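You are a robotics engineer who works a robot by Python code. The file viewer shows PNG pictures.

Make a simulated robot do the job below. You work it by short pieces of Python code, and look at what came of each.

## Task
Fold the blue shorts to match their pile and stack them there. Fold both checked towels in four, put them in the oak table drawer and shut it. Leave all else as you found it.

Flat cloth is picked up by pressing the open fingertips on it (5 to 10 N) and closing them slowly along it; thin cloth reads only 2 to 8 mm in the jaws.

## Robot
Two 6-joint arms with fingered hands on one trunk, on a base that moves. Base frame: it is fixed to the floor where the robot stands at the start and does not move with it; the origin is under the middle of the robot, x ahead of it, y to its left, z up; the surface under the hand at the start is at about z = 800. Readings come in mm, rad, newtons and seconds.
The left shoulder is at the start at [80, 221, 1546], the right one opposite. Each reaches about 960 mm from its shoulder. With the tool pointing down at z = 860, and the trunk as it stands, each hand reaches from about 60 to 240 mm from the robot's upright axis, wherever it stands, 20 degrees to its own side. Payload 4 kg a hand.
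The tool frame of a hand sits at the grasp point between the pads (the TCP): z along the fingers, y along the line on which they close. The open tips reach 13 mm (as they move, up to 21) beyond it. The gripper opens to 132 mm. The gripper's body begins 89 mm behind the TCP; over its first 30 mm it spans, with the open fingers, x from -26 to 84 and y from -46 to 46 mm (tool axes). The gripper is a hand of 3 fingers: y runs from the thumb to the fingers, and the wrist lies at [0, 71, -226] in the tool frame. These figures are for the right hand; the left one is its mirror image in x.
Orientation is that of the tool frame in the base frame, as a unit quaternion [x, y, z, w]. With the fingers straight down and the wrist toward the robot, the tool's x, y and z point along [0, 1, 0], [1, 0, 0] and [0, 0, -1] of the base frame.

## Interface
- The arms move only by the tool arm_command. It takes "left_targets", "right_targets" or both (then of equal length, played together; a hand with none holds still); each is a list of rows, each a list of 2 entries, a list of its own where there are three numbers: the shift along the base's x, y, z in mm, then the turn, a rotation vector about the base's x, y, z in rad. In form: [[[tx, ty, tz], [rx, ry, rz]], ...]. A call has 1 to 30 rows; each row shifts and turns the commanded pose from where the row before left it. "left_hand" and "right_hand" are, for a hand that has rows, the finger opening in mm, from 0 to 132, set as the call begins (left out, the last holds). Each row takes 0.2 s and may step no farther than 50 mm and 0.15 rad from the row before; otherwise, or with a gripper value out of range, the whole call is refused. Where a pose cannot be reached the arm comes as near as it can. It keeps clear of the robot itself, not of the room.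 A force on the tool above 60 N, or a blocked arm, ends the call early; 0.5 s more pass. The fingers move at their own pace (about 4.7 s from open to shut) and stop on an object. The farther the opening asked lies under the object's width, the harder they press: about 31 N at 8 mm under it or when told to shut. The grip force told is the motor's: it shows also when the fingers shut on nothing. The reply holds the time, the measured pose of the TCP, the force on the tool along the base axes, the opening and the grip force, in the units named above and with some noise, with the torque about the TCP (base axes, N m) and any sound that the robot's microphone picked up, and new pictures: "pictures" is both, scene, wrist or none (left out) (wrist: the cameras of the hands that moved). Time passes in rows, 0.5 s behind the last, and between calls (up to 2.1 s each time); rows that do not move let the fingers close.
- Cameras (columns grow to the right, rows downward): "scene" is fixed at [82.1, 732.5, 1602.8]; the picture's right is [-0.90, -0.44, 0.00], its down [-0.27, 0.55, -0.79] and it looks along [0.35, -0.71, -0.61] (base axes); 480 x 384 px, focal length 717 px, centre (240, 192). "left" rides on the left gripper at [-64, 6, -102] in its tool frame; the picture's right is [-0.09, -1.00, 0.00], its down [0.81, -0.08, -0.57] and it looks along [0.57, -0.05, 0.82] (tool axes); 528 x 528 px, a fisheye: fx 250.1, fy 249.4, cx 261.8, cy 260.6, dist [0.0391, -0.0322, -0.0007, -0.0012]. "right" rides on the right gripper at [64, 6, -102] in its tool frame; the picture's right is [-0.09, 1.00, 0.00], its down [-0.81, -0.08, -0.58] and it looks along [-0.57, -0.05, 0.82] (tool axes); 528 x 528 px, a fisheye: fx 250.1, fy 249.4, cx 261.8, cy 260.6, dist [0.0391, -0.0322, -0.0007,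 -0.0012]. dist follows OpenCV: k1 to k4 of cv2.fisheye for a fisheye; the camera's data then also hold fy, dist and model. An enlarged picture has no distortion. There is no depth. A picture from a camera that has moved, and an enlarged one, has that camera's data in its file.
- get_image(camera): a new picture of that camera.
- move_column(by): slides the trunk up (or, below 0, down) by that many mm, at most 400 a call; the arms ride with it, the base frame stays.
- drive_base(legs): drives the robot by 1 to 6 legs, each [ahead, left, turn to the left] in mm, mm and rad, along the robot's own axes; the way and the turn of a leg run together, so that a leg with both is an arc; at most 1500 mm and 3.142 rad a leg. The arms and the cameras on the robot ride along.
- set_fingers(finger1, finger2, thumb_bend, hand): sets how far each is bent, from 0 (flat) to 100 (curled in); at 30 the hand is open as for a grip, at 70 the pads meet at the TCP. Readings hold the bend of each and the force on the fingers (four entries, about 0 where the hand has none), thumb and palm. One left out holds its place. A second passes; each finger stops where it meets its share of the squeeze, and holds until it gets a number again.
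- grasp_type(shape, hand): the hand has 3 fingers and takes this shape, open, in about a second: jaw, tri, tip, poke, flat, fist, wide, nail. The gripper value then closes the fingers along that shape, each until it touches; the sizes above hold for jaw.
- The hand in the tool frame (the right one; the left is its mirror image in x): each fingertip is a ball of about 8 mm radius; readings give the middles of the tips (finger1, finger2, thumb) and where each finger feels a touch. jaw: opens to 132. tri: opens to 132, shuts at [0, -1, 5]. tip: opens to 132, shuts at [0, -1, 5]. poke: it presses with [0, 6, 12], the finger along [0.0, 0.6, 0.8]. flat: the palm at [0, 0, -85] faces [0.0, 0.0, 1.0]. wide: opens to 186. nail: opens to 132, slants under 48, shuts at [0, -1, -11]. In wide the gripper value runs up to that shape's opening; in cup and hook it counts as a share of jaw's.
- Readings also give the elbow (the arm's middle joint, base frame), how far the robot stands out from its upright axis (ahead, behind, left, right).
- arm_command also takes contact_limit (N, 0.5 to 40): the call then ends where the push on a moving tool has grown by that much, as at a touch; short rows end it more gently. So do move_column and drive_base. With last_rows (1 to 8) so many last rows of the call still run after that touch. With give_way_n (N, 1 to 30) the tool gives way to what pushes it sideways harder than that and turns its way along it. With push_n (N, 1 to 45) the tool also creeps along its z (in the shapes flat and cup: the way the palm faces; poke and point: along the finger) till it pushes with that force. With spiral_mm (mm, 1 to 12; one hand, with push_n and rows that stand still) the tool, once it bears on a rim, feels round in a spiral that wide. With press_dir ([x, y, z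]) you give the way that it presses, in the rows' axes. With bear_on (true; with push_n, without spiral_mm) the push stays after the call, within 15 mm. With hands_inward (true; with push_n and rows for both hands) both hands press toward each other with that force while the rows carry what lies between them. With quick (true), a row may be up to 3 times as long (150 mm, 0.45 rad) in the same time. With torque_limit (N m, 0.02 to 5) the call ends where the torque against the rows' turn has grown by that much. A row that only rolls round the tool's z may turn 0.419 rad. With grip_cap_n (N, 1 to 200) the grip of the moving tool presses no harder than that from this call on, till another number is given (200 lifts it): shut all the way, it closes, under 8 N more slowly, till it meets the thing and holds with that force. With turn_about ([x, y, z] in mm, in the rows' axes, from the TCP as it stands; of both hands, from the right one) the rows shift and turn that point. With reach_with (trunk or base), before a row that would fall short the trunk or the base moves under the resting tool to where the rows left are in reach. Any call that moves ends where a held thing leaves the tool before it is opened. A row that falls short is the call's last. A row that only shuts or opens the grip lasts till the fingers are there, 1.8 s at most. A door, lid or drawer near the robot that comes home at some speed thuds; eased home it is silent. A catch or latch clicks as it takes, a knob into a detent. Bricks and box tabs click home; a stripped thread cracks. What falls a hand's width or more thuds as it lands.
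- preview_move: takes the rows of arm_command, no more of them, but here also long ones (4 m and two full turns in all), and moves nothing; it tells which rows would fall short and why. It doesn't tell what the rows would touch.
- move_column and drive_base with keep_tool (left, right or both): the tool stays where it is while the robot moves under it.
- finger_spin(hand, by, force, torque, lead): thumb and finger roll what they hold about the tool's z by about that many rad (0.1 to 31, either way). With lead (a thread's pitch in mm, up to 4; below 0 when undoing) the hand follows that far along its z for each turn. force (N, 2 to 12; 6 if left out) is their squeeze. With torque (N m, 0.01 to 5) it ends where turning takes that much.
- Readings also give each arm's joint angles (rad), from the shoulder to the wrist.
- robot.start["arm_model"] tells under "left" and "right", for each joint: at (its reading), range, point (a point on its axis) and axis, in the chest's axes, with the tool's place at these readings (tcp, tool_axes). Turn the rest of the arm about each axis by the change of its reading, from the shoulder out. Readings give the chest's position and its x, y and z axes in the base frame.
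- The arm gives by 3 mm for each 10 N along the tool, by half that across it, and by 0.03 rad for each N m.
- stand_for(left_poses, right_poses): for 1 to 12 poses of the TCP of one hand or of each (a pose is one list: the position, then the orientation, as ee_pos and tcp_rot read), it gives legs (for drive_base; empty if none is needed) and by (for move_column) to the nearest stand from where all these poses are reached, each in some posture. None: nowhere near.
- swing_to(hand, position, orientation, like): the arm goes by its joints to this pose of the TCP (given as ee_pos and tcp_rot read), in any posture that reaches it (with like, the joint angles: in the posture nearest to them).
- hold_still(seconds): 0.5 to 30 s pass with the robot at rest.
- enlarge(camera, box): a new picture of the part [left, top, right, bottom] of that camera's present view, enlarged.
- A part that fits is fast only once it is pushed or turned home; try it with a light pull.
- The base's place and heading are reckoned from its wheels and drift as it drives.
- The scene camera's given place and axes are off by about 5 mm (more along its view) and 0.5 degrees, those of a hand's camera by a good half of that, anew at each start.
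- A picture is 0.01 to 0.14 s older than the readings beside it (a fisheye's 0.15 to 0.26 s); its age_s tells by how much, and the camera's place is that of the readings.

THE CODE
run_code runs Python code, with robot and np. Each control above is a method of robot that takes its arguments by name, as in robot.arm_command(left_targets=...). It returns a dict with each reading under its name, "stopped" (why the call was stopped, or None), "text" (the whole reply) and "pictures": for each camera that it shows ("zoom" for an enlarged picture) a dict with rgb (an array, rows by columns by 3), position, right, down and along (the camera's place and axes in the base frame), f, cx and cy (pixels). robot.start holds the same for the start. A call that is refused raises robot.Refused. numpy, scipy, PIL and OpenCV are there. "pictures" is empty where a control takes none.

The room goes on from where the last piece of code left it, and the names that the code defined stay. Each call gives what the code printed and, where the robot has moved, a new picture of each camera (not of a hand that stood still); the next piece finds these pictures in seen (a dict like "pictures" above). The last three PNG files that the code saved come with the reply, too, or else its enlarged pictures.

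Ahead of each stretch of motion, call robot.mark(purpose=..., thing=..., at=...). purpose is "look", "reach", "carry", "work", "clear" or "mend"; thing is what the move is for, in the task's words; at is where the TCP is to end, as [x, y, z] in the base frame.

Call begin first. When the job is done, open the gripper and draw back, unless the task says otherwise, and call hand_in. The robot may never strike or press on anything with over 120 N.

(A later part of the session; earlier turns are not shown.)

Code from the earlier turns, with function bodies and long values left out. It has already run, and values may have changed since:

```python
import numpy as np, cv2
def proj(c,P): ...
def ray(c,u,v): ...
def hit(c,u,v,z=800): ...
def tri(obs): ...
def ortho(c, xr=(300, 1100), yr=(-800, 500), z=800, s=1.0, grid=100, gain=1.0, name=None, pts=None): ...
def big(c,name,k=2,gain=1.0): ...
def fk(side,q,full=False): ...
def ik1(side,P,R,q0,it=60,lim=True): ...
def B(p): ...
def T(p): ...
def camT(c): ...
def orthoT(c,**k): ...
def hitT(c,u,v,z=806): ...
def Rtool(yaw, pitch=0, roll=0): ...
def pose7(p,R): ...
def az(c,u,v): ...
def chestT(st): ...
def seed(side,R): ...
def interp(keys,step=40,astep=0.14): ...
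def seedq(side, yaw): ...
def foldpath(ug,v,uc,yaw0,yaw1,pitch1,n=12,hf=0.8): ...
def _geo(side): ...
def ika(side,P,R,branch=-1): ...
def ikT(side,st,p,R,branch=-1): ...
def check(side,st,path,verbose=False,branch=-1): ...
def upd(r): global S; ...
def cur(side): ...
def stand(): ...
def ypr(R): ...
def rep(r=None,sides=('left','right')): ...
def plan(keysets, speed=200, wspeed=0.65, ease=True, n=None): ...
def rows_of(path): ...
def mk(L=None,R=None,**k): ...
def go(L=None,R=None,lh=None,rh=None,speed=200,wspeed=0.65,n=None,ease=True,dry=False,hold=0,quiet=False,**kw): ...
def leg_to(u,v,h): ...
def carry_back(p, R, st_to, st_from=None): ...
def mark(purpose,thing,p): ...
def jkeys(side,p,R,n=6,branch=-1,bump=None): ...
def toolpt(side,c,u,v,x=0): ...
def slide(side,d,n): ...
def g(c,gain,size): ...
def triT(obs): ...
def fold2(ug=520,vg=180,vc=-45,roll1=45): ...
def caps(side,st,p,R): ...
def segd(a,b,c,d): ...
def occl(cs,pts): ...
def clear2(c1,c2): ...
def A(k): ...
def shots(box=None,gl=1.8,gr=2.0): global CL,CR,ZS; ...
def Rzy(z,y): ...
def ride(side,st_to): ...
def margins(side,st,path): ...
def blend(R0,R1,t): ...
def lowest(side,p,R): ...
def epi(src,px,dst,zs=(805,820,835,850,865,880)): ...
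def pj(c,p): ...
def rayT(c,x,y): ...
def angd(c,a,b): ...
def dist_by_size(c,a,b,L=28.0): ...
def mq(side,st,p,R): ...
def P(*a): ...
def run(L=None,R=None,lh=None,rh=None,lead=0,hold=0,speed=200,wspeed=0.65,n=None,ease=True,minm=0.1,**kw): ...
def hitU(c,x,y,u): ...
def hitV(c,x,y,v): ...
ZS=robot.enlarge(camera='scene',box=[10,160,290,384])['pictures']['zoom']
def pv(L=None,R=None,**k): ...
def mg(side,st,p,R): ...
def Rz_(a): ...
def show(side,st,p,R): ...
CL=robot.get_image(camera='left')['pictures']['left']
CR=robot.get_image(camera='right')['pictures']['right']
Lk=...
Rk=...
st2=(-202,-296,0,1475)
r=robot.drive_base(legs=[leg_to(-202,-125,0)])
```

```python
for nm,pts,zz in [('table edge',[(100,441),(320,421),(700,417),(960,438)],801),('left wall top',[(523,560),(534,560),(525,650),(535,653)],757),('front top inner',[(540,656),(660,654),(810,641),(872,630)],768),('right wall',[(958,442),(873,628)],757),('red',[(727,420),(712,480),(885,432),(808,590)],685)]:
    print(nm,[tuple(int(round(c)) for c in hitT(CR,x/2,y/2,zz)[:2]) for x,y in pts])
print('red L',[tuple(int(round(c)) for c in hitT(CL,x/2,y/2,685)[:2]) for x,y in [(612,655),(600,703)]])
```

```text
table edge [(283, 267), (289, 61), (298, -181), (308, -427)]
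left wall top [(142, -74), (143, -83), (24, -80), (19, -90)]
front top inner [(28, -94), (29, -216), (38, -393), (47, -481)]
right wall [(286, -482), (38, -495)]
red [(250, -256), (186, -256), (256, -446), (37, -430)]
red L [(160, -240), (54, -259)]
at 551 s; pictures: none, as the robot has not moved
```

```python
Lk=[(P(410,-25,988),Rtool(95,8,-3)),(P(290,-12,985),Rtool(93,14,-6)),(P(258,-10,962),Rtool(92,17,-8)),(P(255,-16,900),Rtool(92,19,-9))]
Rk=[(P(207,-42,989),Rtool(-85,3,4)),(P(87,-22,985),Rtool(-85,4,8)),(P(55,-18,962),Rtool(-84,4,9)),(P(52,-24,900),Rtool(-82,3,8))]
st=stand()
print([round(clear2(caps('left',st,*a),caps('right',st,*b))) for a,b in zip(Lk,Rk)],[round(np.linalg.norm(a[0]-b[0]),1) for a,b in zip(Lk,Rk)])
go(L=Lk,R=Rk,speed=140,dry=True,quiet=True)
```

```text
[28, 30, 36, 40] [np.float64(203.7), np.float64(203.2), np.float64(203.2), np.float64(203.2)]
plan left 15 rows D 442..725 margin 0.39 (j5@9) jump 0.34 elz 1100 elu -164..222 elv 58..91
plan right 15 rows D 410..592 margin 0.40 (j5@1) jump 0.10 elz 1100 elu -160..48 elv -397..-274
every row is in reach
left fingertips at the last pose, as now bent (base frame): [[264.0, 31.0, 900.0], [242.0, 25.0, 892.0], [254.0, 16.0, 901.0]]
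right fingertips at the last pose, as now bent (base frame): [[68.0, -17.0, 896.0], [46.0, -26.0, 894.0], [52.0, -6.0, 900.0]]
at 551 s; pictures: scene
```

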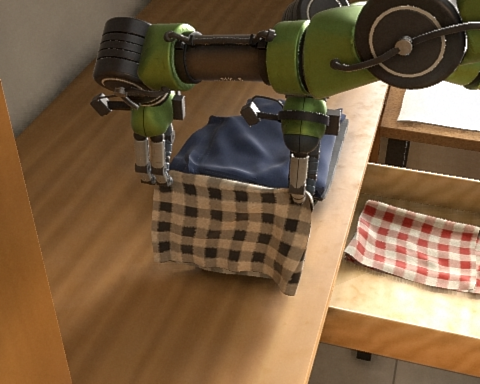

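```python
mark('carry','black checked towel',P(61,-267,714))
r=run(L=Lk,R=Rk,speed=140)
shots(box=[230,190,480,384],gl=2.0,gr=1.7)
```

```text
plan left 15 D 442..725 margin 0.39 (j5@9) jump 0.34 elz 1100 elu -164..222 elv 58..91
plan right 15 D 410..592 margin 0.40 (j5@1) jump 0.10 elz 1100 elu -160..48 elv -397..-274
  | left joints allow a turn about the tool's z of: [1.222, -1.222]
  | right joints allow a turn about the tool's z of: [0.524, -1.396]
left [250.7 -15.8 901.7] [91.9 19.3 -9.3] F [-2.1  0.4  0.1] gap 0.7 grip 31.2 ff [0.0, 0.1, 0.1, 0.0, 0.0, 0.0] q [-0.02 -0.22  1.89  0.87 -1.34  1.48]
right [ 51.3 -24.1 901. ] [-82.    3.1   8. ] F [ 1.1 -1.   1. ] gap 4.1 grip 30.8 ff [0.1, 0.1, 0.1, 0.1, 0.1, 0.0] q [-0.91 -0.27  1.98  0.58 -1.1   2.22]
stand [-203.8 -129.1    0.1 1477.2] t 554.7
at 555 s; pictures: scene, right, left, a.png, b.png, c.png
```

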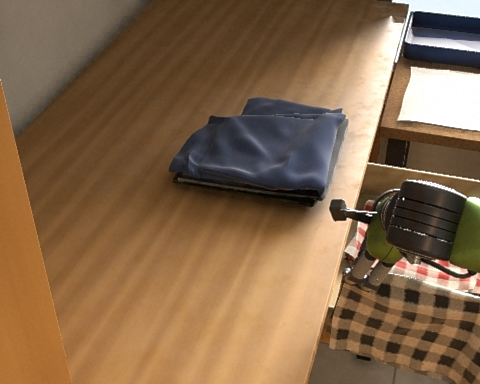

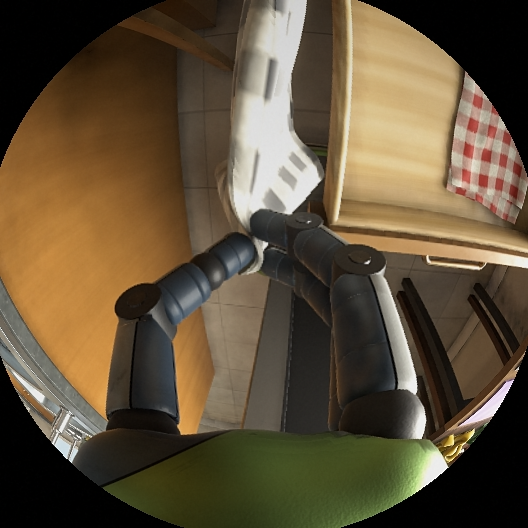

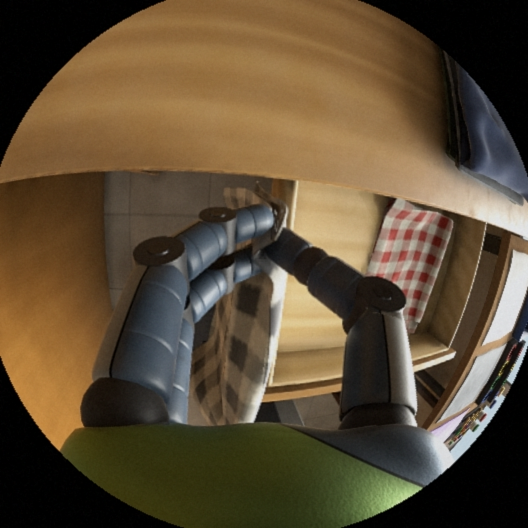

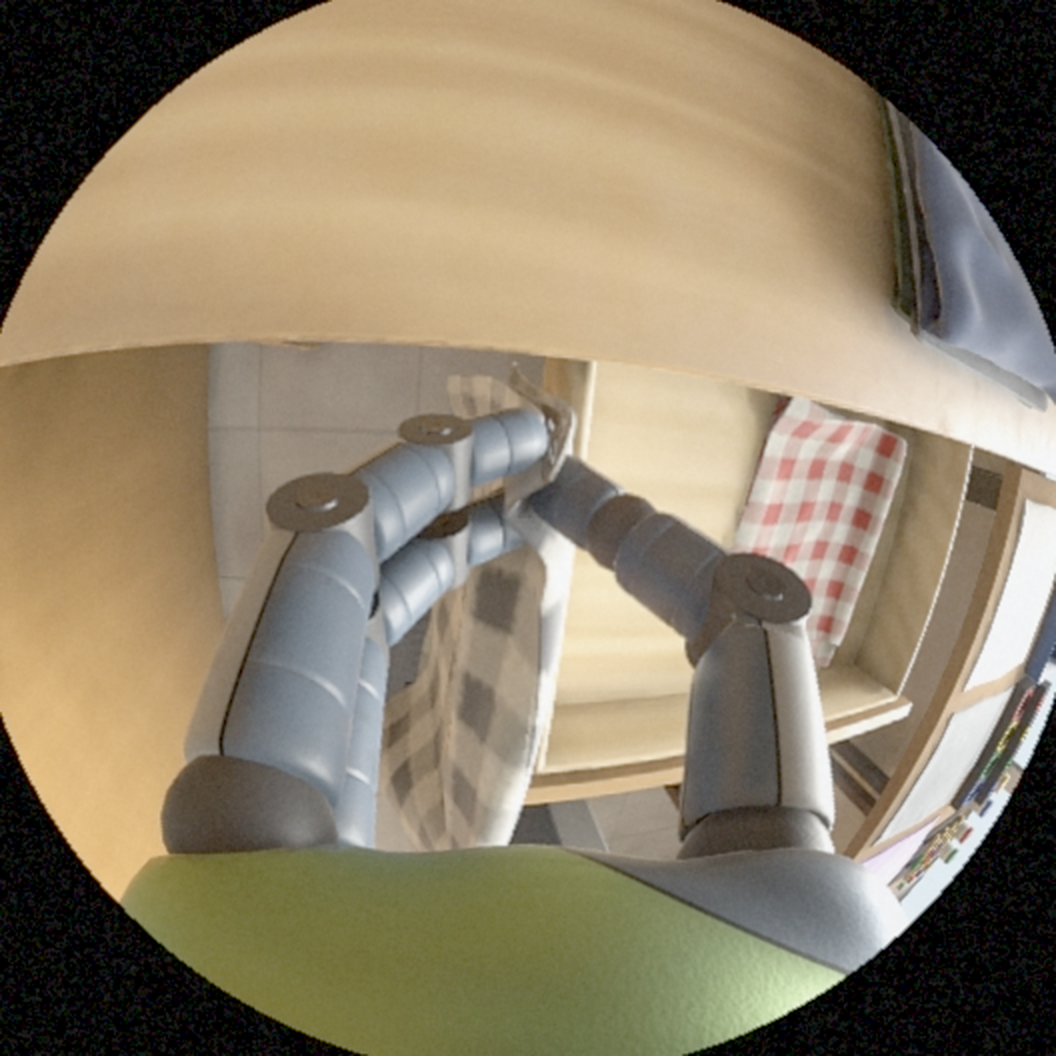

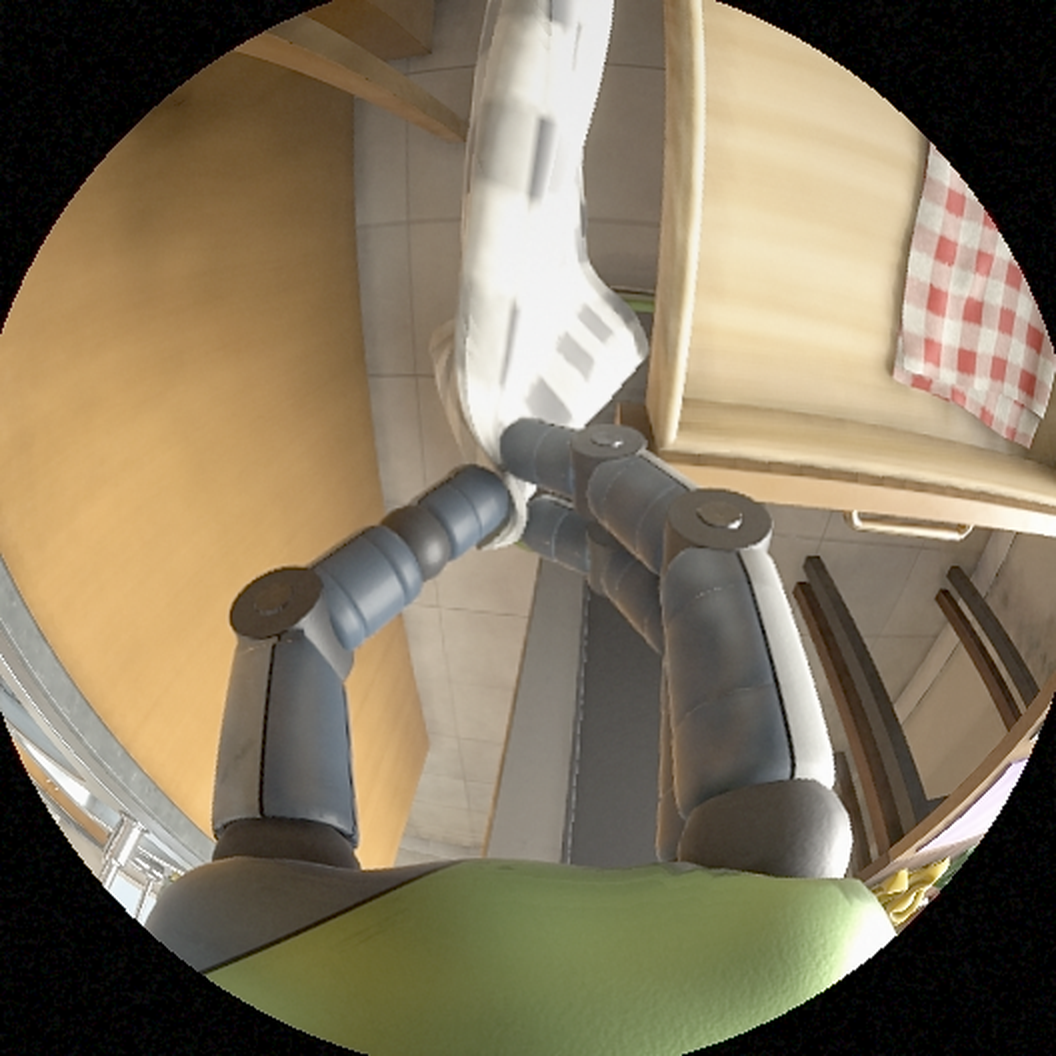

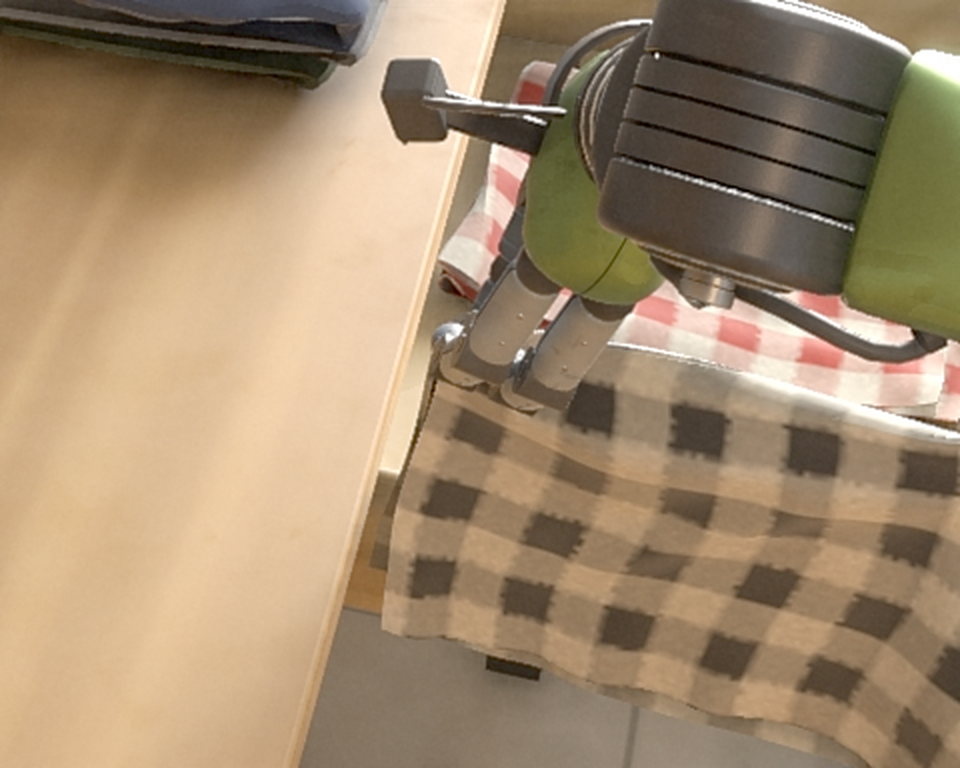

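```python
for nm,cam,pts,zz in [('table edge',CL,[(210,343),(590,361),(790,395),(975,446)],801),('left wall top L',CL,[(588,363),(596,363),(543,765)],757),('left wall top R',CR,[(690,10),(702,10),(690,300),(664,445),(676,445)],757),('front top inner',CR,[(690,452),(850,462),(1000,480)],768),('front floor',CR,[(684,400),(900,420),(1020,452)],679),('red R',CR,[(893,378),(905,280),(928,150),(1030,445)],685),('red L',CL,[(790,398),(738,525)],685),('handle',CR,[(855,530),(970,540)],715)]:
    print(nm,[tuple(int(round(c)) for c in hitT(cam,x/2,y/2,zz)[:2]) for x,y in pts])
print('far corners',[np.round(hitT(CL,x/2,y/2,738)) for x,y in [(449,377),(513,365)]],'near corners',[np.round(hitT(CR,x/2,y/2,745)) for x,y in [(645,355),(430,348)]])
CRd=CR
```

```text
table edge [(285, 107), (290, -60), (294, -176), (300, -402)]
left wall top L [(292, -74), (292, -79), (18, -87)]
left wall top R [(245, -73), (246, -79), (89, -83), (12, -81), (13, -88)]
front top inner [(14, -93), (22, -185), (32, -310)]
front floor [(15, -104), (30, -274), (32, -428)]
red R [(60, -253), (130, -245), (234, -256), (43, -432)]
red L [(300, -279), (188, -250)]
handle [(-48, -243), (-42, -366)]
far corners [array([275.,  -3., 738.]), array([286., -37., 738.])] near corners [array([ 56., -66., 745.]), array([ 51.,  49., 745.])]
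at 555 s; pictures: none, as the robot has not moved
```

```python
Lk=[(P(251,-45,880),Rtool(92,20,-9)),(P(252,-100,858),Rtool(92,21,-10)),(P(254,-160,822),Rtool(92,22,-11)),(P(257,-208,775),Rtool(92,23,-13)),(P(259,-243,733),Rtool(92,24,-15)),(P(261,-266,714),Rtool(92,24,-16))]
Rk=[(P(51,-53,880),Rtool(-82,3,6)),(P(52,-108,858),Rtool(-82,2,3)),(P(54,-168,822),Rtool(-82,2,-2)),(P(57,-214,775),Rtool(-82,1,-8)),(P(59,-248,733),Rtool(-82,1,-13)),(P(60,-270,713),Rtool(-82,1,-16))]
st=stand()
print([round(clear2(caps('left',st,*a),caps('right',st,*b))) for a,b in zip(Lk,Rk)])
t=pv(Lk,Rk,speed=110); print(t)
assert t==['every row is in reach']
r=run(L=Lk,R=Rk,speed=110)
shots(box=[290,160,480,340],gl=1.7,gr=1.6)
```

```text
[33, 28, 24, 18, 15, 16]
['every row is in reach']
plan left 16 D 482..694 margin 0.65 (j5@0) jump 0.19 elz 1100 elu -169..-35 elv 19..100
plan right 16 D 461..566 margin 0.60 (j3@0) jump 0.06 elz 1105 elu -226..-160 elv -420..-386
  | left joints allow a turn about the tool's z of: [2.793, -0.175]
  | right joints allow a turn about the tool's z of: [0.873, -1.396]
left [ 260.2 -265.6  713.3] [ 92.2  24.7 -15.2] F [-4.6  0.7  1.5] gap 0.7 grip 31.6 ff [0.0, 0.0, 0.0, 0.0, 0.0, 0.1] q [-0.69  0.21  0.76  1.64 -0.42  0.79]
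right [  60.2 -270.1  713.8] [-81.5   1.  -15.9] F [ 3.8 -0.2  0.9] gap 3.7 grip 31.2 ff [0.0, 0.0, 0.0, 0.1, 0.0, 0.0] q [-0.36 -0.37  1.56  0.46 -1.15  1.62]
stand [-203.8 -129.1    0.1 1477.3] t 558.5
at 559 s; pictures: scene, right, left, a.png, b.png, c.png
```

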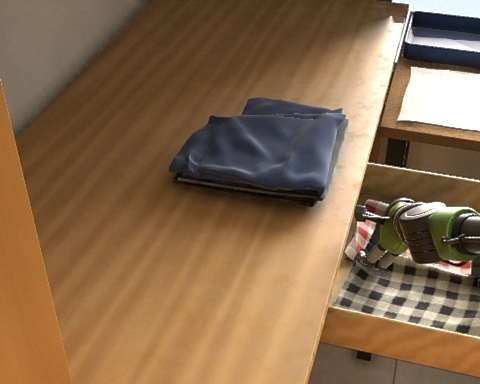

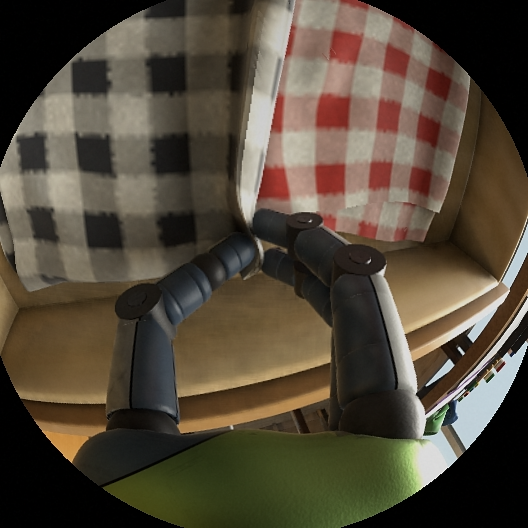

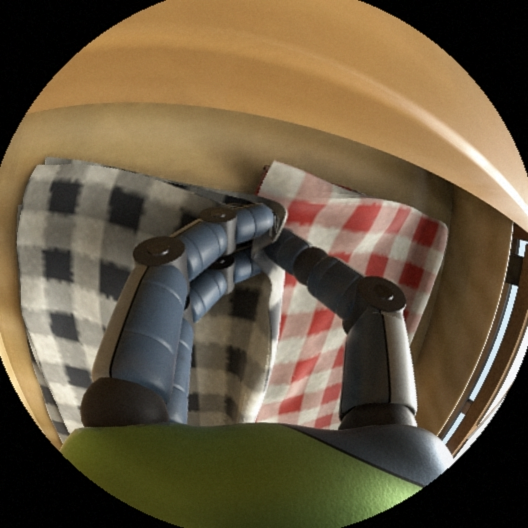

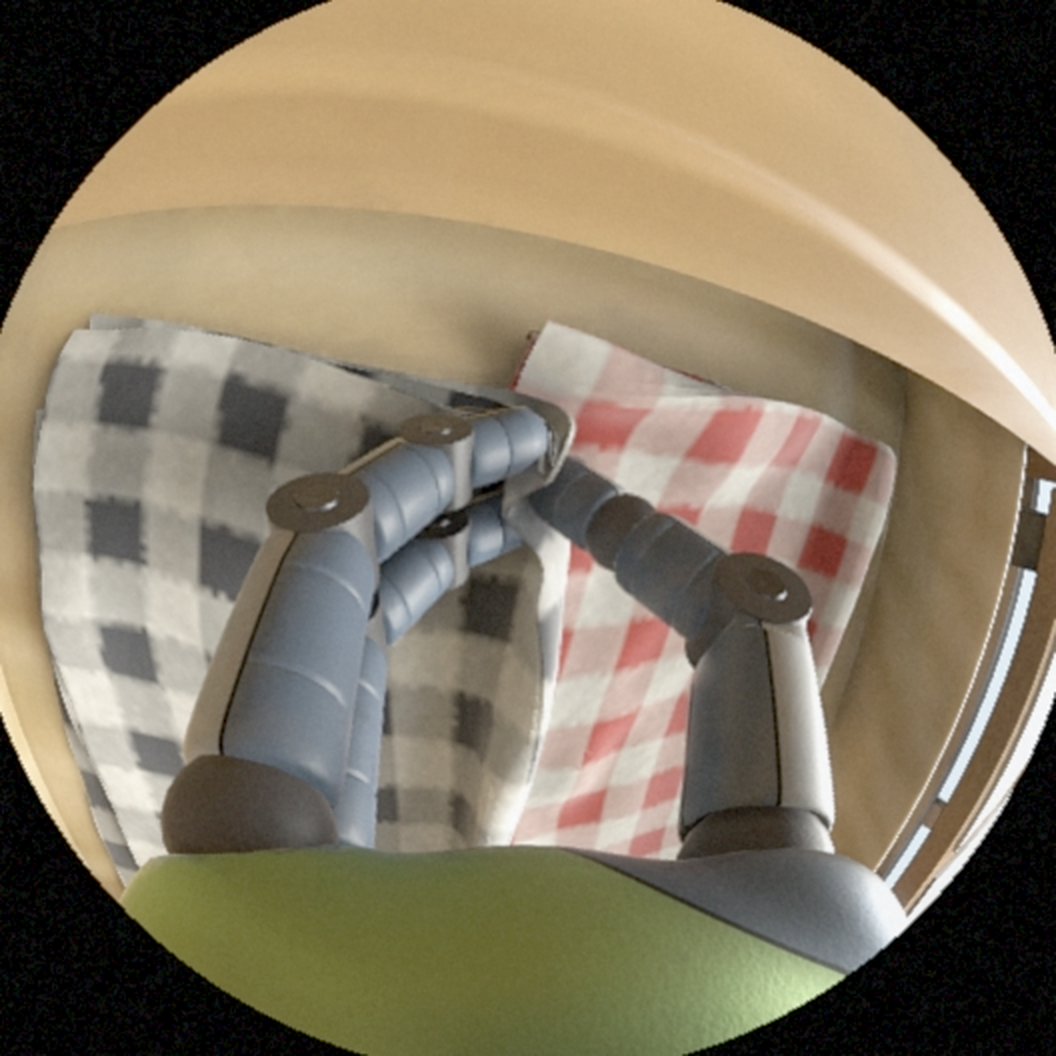

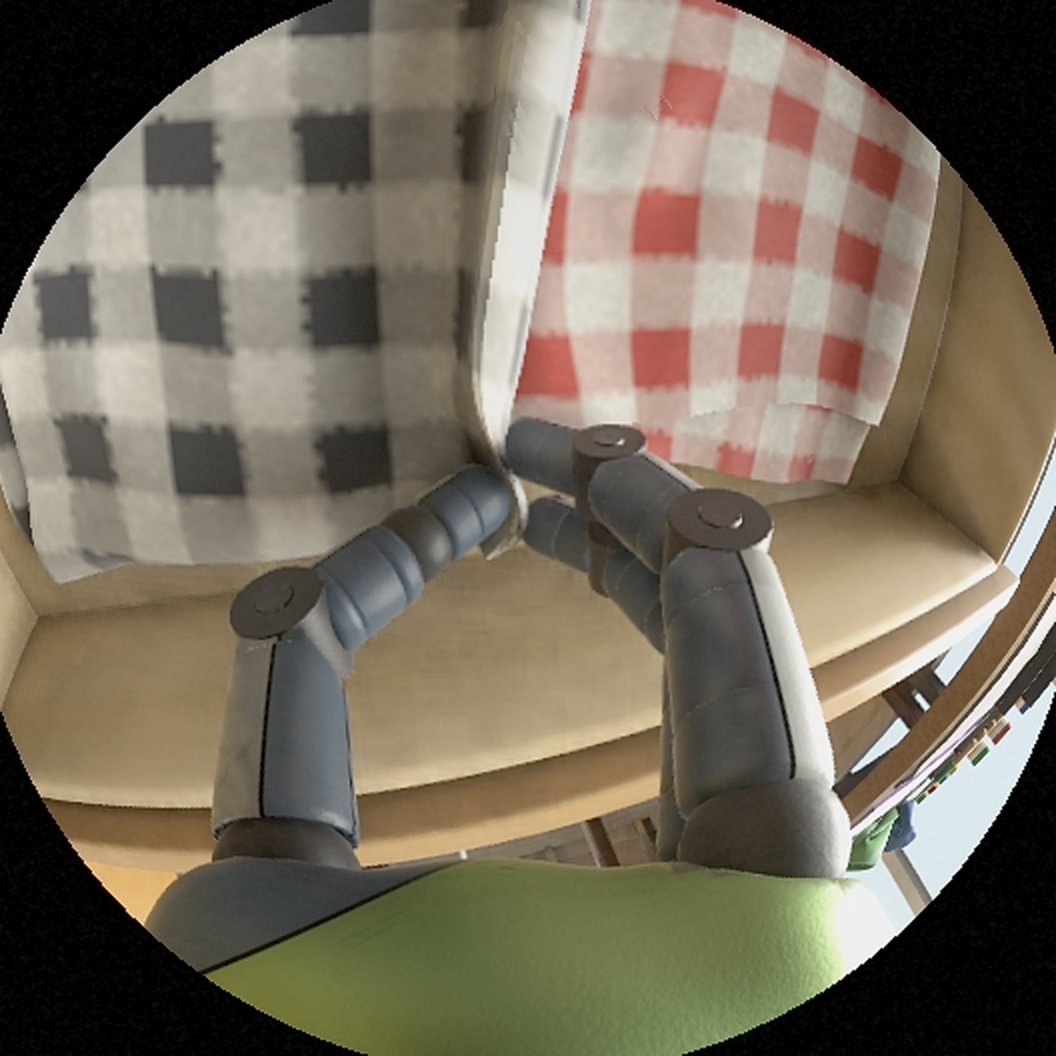

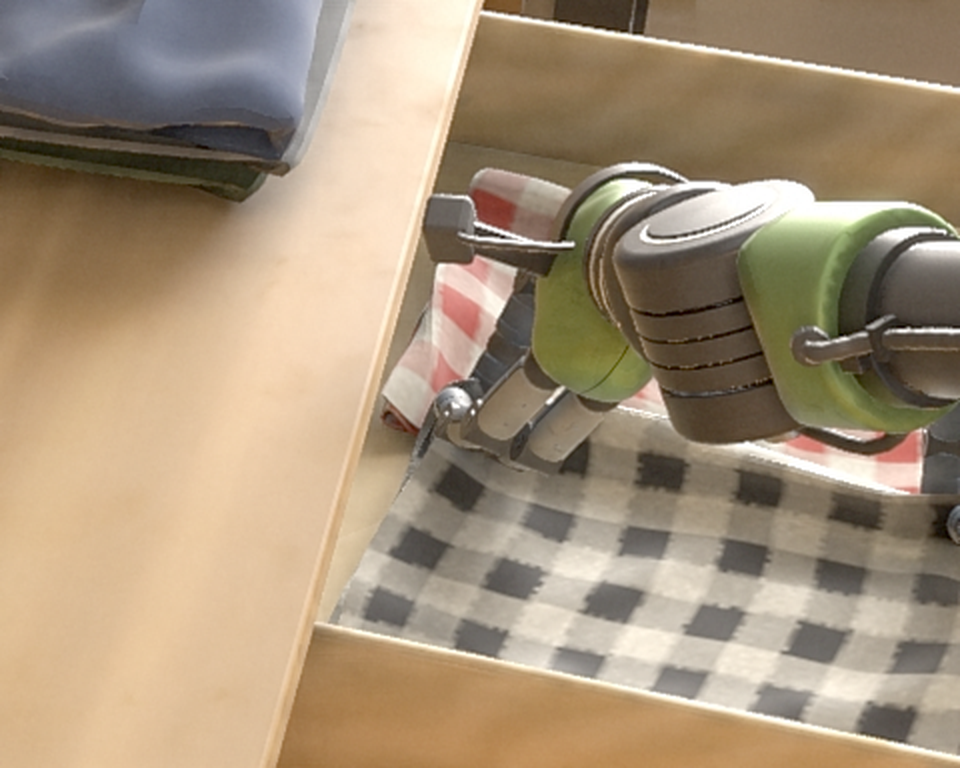

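```python
pl,Rl=cur('left'); pr,Rr=cur('right'); st=stand()
Lq=[(P(259,-270,716),Rl),(P(258,-287,720),Rl),(P(253,-294,755),Rl),(P(243,-265,840),Rtool(92,23,-12)),(P(235,-170,905),Rtool(92,22,-6))]
Rq=[(P(61,-274,716),Rr),(P(62,-291,720),Rr),(P(65,-299,755),Rr),(P(70,-303,815),Rtool(-85,4,-10)),(P(75,-300,850),Rtool(-87,8,-5))]
print([round(clear2(caps('left',st,*a),caps('right',st,*b))) for a,b in zip(Lq,Rq)])
t=pv(Lq,Rq,speed=110); print(t)
assert t==['every row is in reach']
mark('clear','black checked towel',Rq[-1][0])
r=run(L=Lq,R=Rq,lh=28,rh=28,lead=4,speed=110)
shots(box=[290,160,480,340],gl=1.6,gr=1.5)
```

```text
[13, 11, 4, 20, 85]
['every row is in reach']
plan left 14 D 492..694 margin 0.71 (j3@14) jump 0.27 elz 1100 elu -144..-36 elv 11..102
plan right 14 D 433..565 margin 0.50 (j3@14) jump 0.09 elz 1113 elu -291..-215 elv -386..-351
  | left joints allow a turn about the tool's z of: [1.745, -0.698]
  | right joints allow a turn about the tool's z of: [1.047, -1.047]
left [ 237.1 -171.1  905.2] [91.8 22.2 -6.4] F [-0.5 -0.4 -0.8] gap 27.9 grip 0.0 ff [0.0, 0.0, 0.0, 0.0, 0.0, 0.0] q [-0.56 -0.15  1.85  0.57 -0.98  1.9 ]
right [  74.5 -300.3  849. ] [-86.8   7.8  -5.3] F [0.  0.1 0.6] gap 27.9 grip 0.1 ff [0.0, 0.0, 0.0, 0.0, 0.1, 0.0] q [ 0.01 -0.56  2.06  0.61 -1.46  1.4 ]
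stand [-203.8 -129.1    0.1 1477.2] t 564.7
at 565 s; pictures: scene, right, left, a.png, b.png, c.png
```

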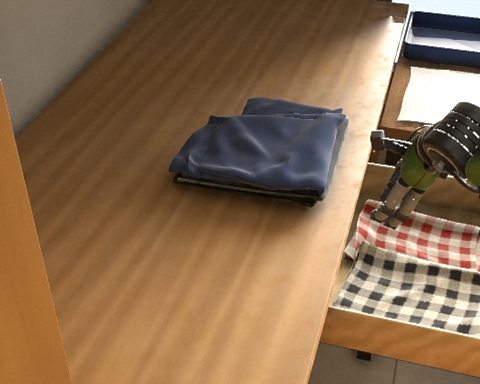

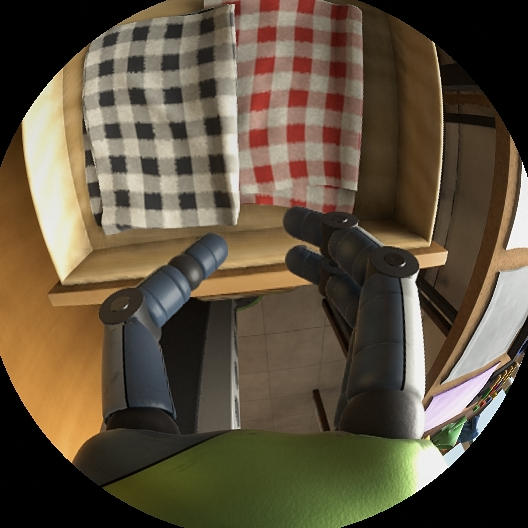

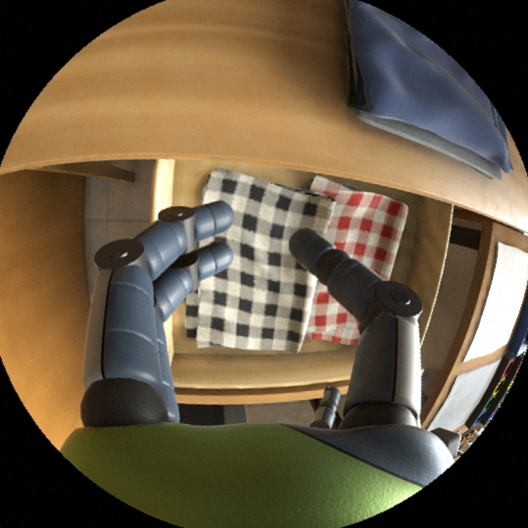

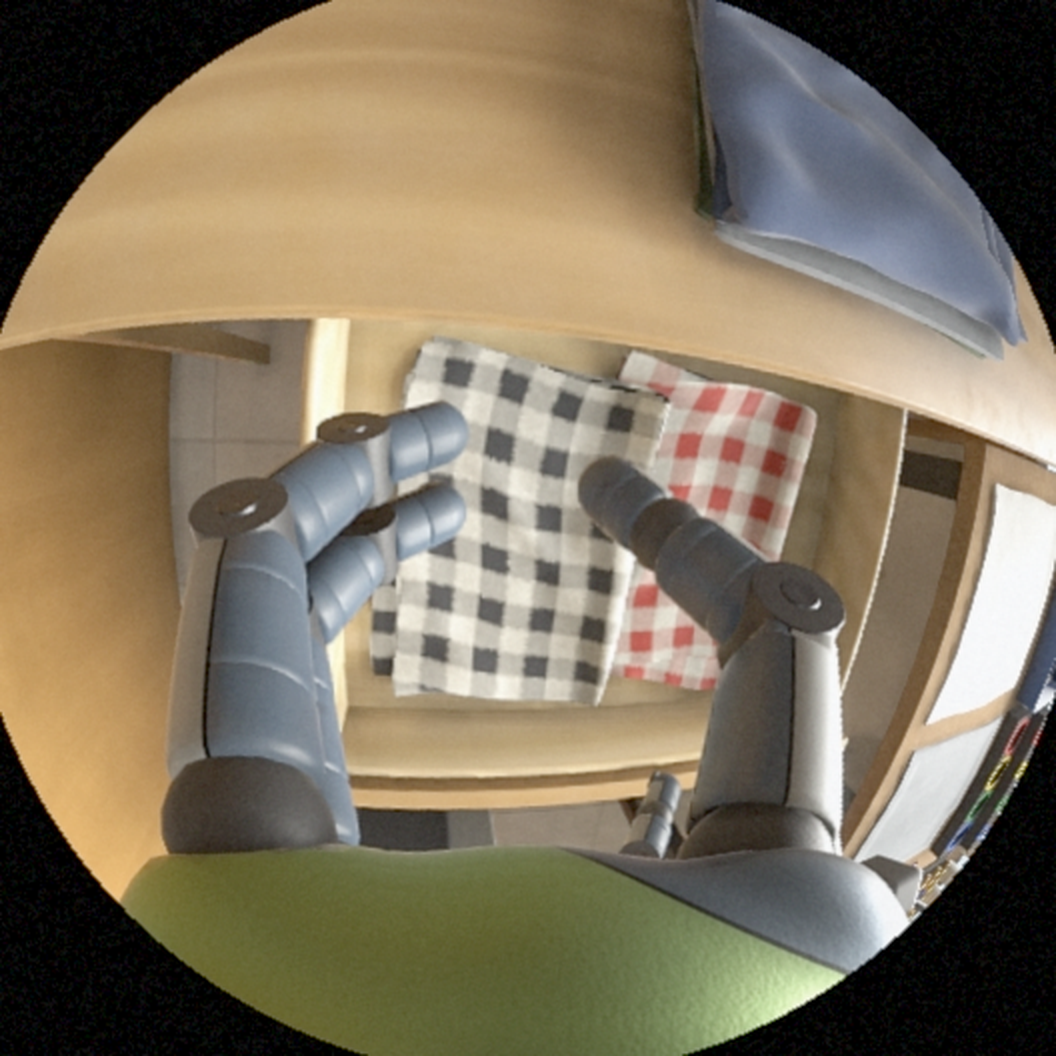

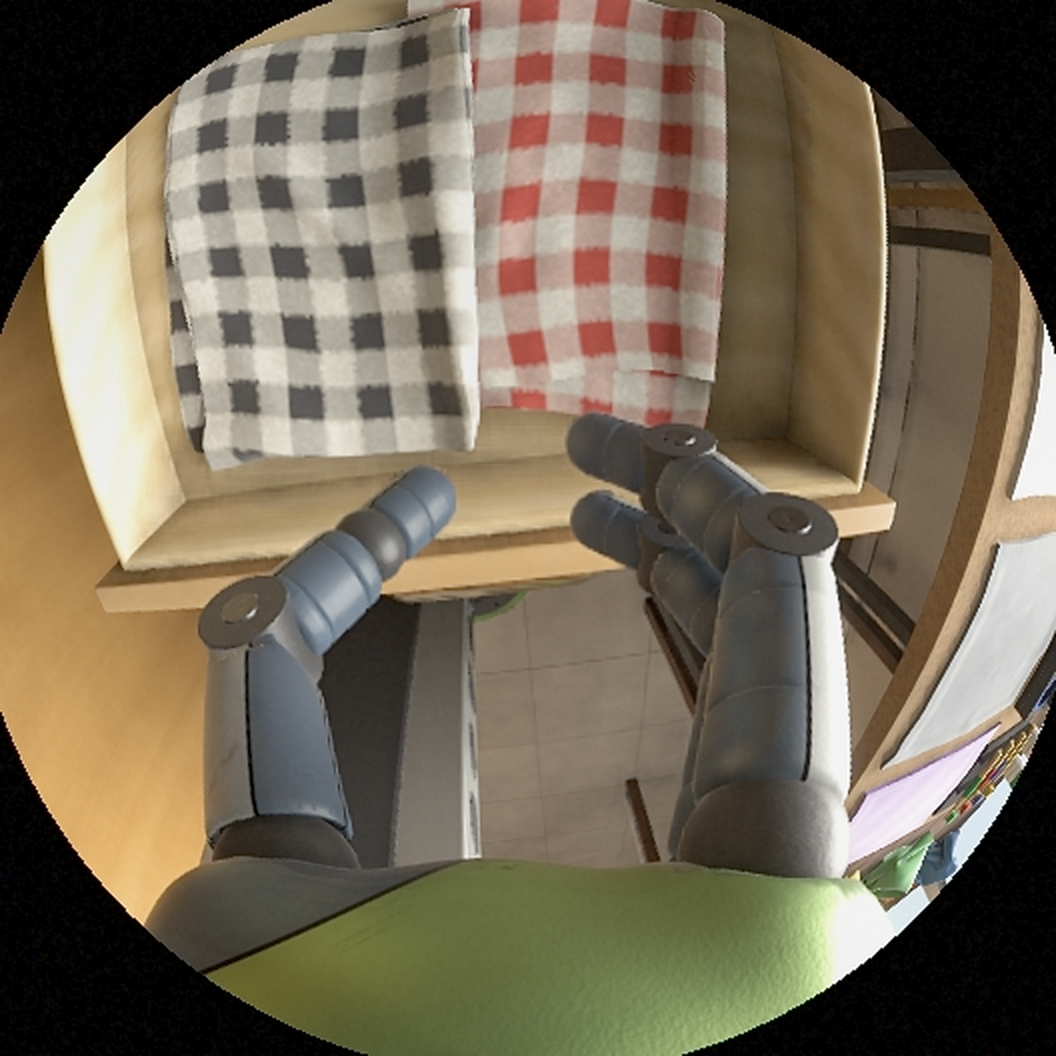

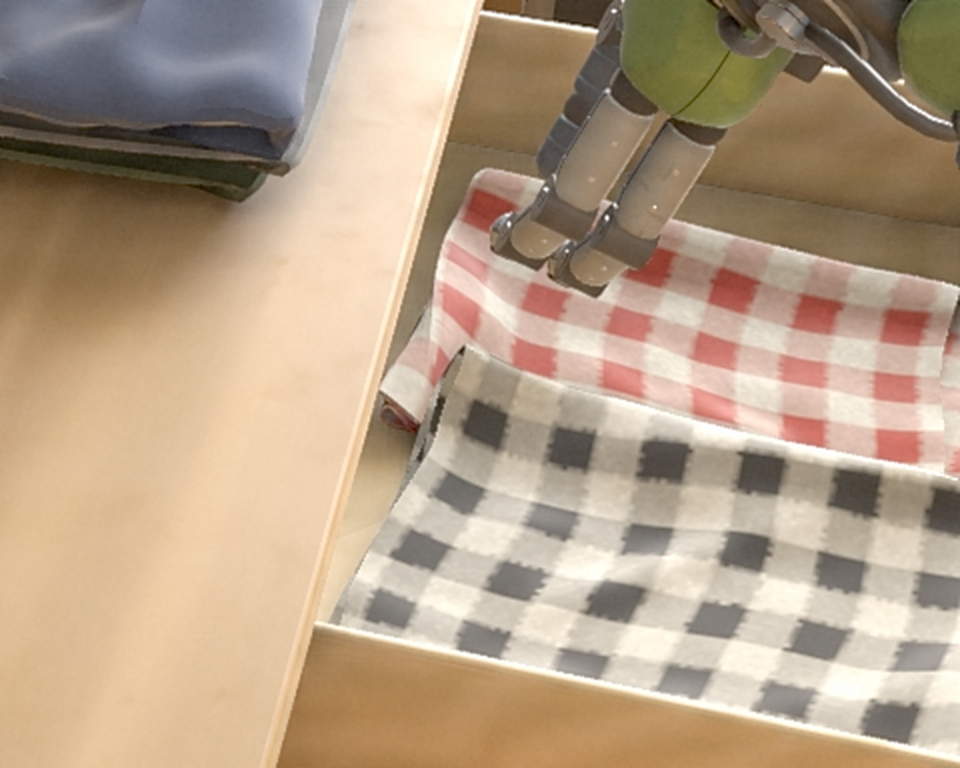

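```python
print('black far fold',triT([(CL,668/2,398/2),(CR,468/2,10/2),(ZS,467/2,347/2)]))
print('black near fold',triT([(CL,598/2,703/2),(CR,472/2,449/2)]),'near left',triT([(CL,395/2,695/2),(CR,213/2,468/2)]))
print('red far left',triT([(CL,631/2,351/2),(ZS,382/2,390/2)]))
print('panel outer top',[np.round(hitT(CR,x/2,y/2,768)) for x,y in [(105,612),(400,596),(600,572),(890,530)]])
print('panel inner top',[np.round(hitT(CR,x/2,y/2,768)) for x,y in [(97,589),(400,566),(895,502)]])
for st2 in [(-380,-129,0,1477),(-370,-129,0,1450)]:
    print(st2)
    for p,R in [(P(-45,-292,752),Rtool(-88,30,0)),(P(-10,-292,752),Rtool(-88,33,0)),(P(130,-288,752),Rtool(-88,42,0)),(P(280,-283,752),Rtool(-88,48,0))]:
        show('right',st2,p,R)
```

```text
black far fold (array([ 269.7, -291.5,  730.7]), array([8.8, 5.9, 7. ]))
black near fold (array([  40. , -284.1,  705.5]), array([1.2, 1.2])) near left (array([  40.5, -127.5,  698.7]), array([0.1, 0.1]))
red far left (array([ 298.3, -251.5,  742.6]), array([0.9, 0.9]))
panel outer top [array([-13., -62., 768.]), array([  -8., -246.,  768.]), array([  -3., -340.,  768.]), array([   3., -515.,  768.])]
panel inner top [array([  3., -64., 768.]), array([   8., -249.,  768.]), array([  21., -513.,  768.])]
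(-380, -129, 0, 1477)
r [ -45. -292.  752.] [-88.  30.   0.] m 0.65 j 2 [ 0.08 -0.5   1.63  0.95 -0.96  0.75] D 548.0 el [-447. -339. 1130.] wr [-156. -363.  949.] short 0.0
r [ -10. -292.  752.] [-88.  33.   0.] m 0.72 j 2 [ 0.07 -0.44  1.57  0.98 -0.93  0.72] D 561.0 el [-424. -343. 1121.] wr [-131. -363.  943.] short 0.0
r [ 130. -288.  752.] [-88.  42.   0.] m 1.02 j 2 [ 0.03 -0.13  1.27  1.11 -0.82  0.56] D 623.0 el [-313. -351. 1100.] wr [ -19. -359.  921.] short 0.0
r [ 280. -283.  752.] [-89.  48.   0.] m 1.29 j 5 [ 0.01  0.34  0.61  1.41 -0.71  0.16] D 707.0 el [-141. -352. 1136.] wr [ 114. -354.  905.] short 0.0
(-370, -129, 0, 1450)
r [ -45. -292.  752.] [-88.  30.   0.] m 0.59 j 2 [ 0.09 -0.56  1.75  0.92 -1.    0.81] D 520.0 el [-457. -337. 1112.] wr [-156. -363.  949.] short 0.0
r [ -10. -292.  752.] [-88.  33.   0.] m 0.66 j 2 [ 0.07 -0.49  1.69  0.95 -0.97  0.78] D 532.0 el [-435. -341. 1102.] wr [-131. -363.  943.] short 0.0
r [ 130. -288.  752.] [-88.  42.   0.] m 0.96 j 2 [ 0.03 -0.2   1.42  1.04 -0.86  0.66] D 595.0 el [-327. -350. 1075.] wr [ -19. -359.  921.] short 0.0
r [ 280. -283.  752.] [-89.  48.   0.] m 1.25 j 5 [ 0.01  0.21  0.9   1.23 -0.76  0.4 ] D 679.0 el [-175. -352. 1091.] wr [ 114. -354.  905.] short 0.0
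at 565 s; pictures: none, as the robot has not moved
```

```python
mark('reach','oak table drawer',P(-28,-292,752))
r=robot.drive_base(legs=[leg_to(-378,-129,0)]); upd(r); print(r['stopped']); rep(r,('left','right'))
shots(gl=1.6,gr=1.6)
```

```text
None
left [  60.6 -170.7  905.9] [91.8 22.3 -6.4] F [ 0.2  0.2 -0.5] gap 27.9 grip 0.1 ff [0.0, 0.1, 0.0, 0.1, 0.0, 0.0] q [-0.56 -0.15  1.85  0.57 -0.98  1.89]
right [-101.8 -300.1  849.5] [-86.9   8.   -5.2] F [-0.4 -0.2  0.3] gap 27.9 grip 0.0 ff [0.1, 0.0, 0.0, 0.0, 0.0, 0.0] q [ 0.02 -0.56  2.06  0.61 -1.45  1.39]
stand [-379.2 -122.4    0.2 1477.2] t 566.8
at 567 s; pictures: scene, right, left, a.png, b.png, c.png
```

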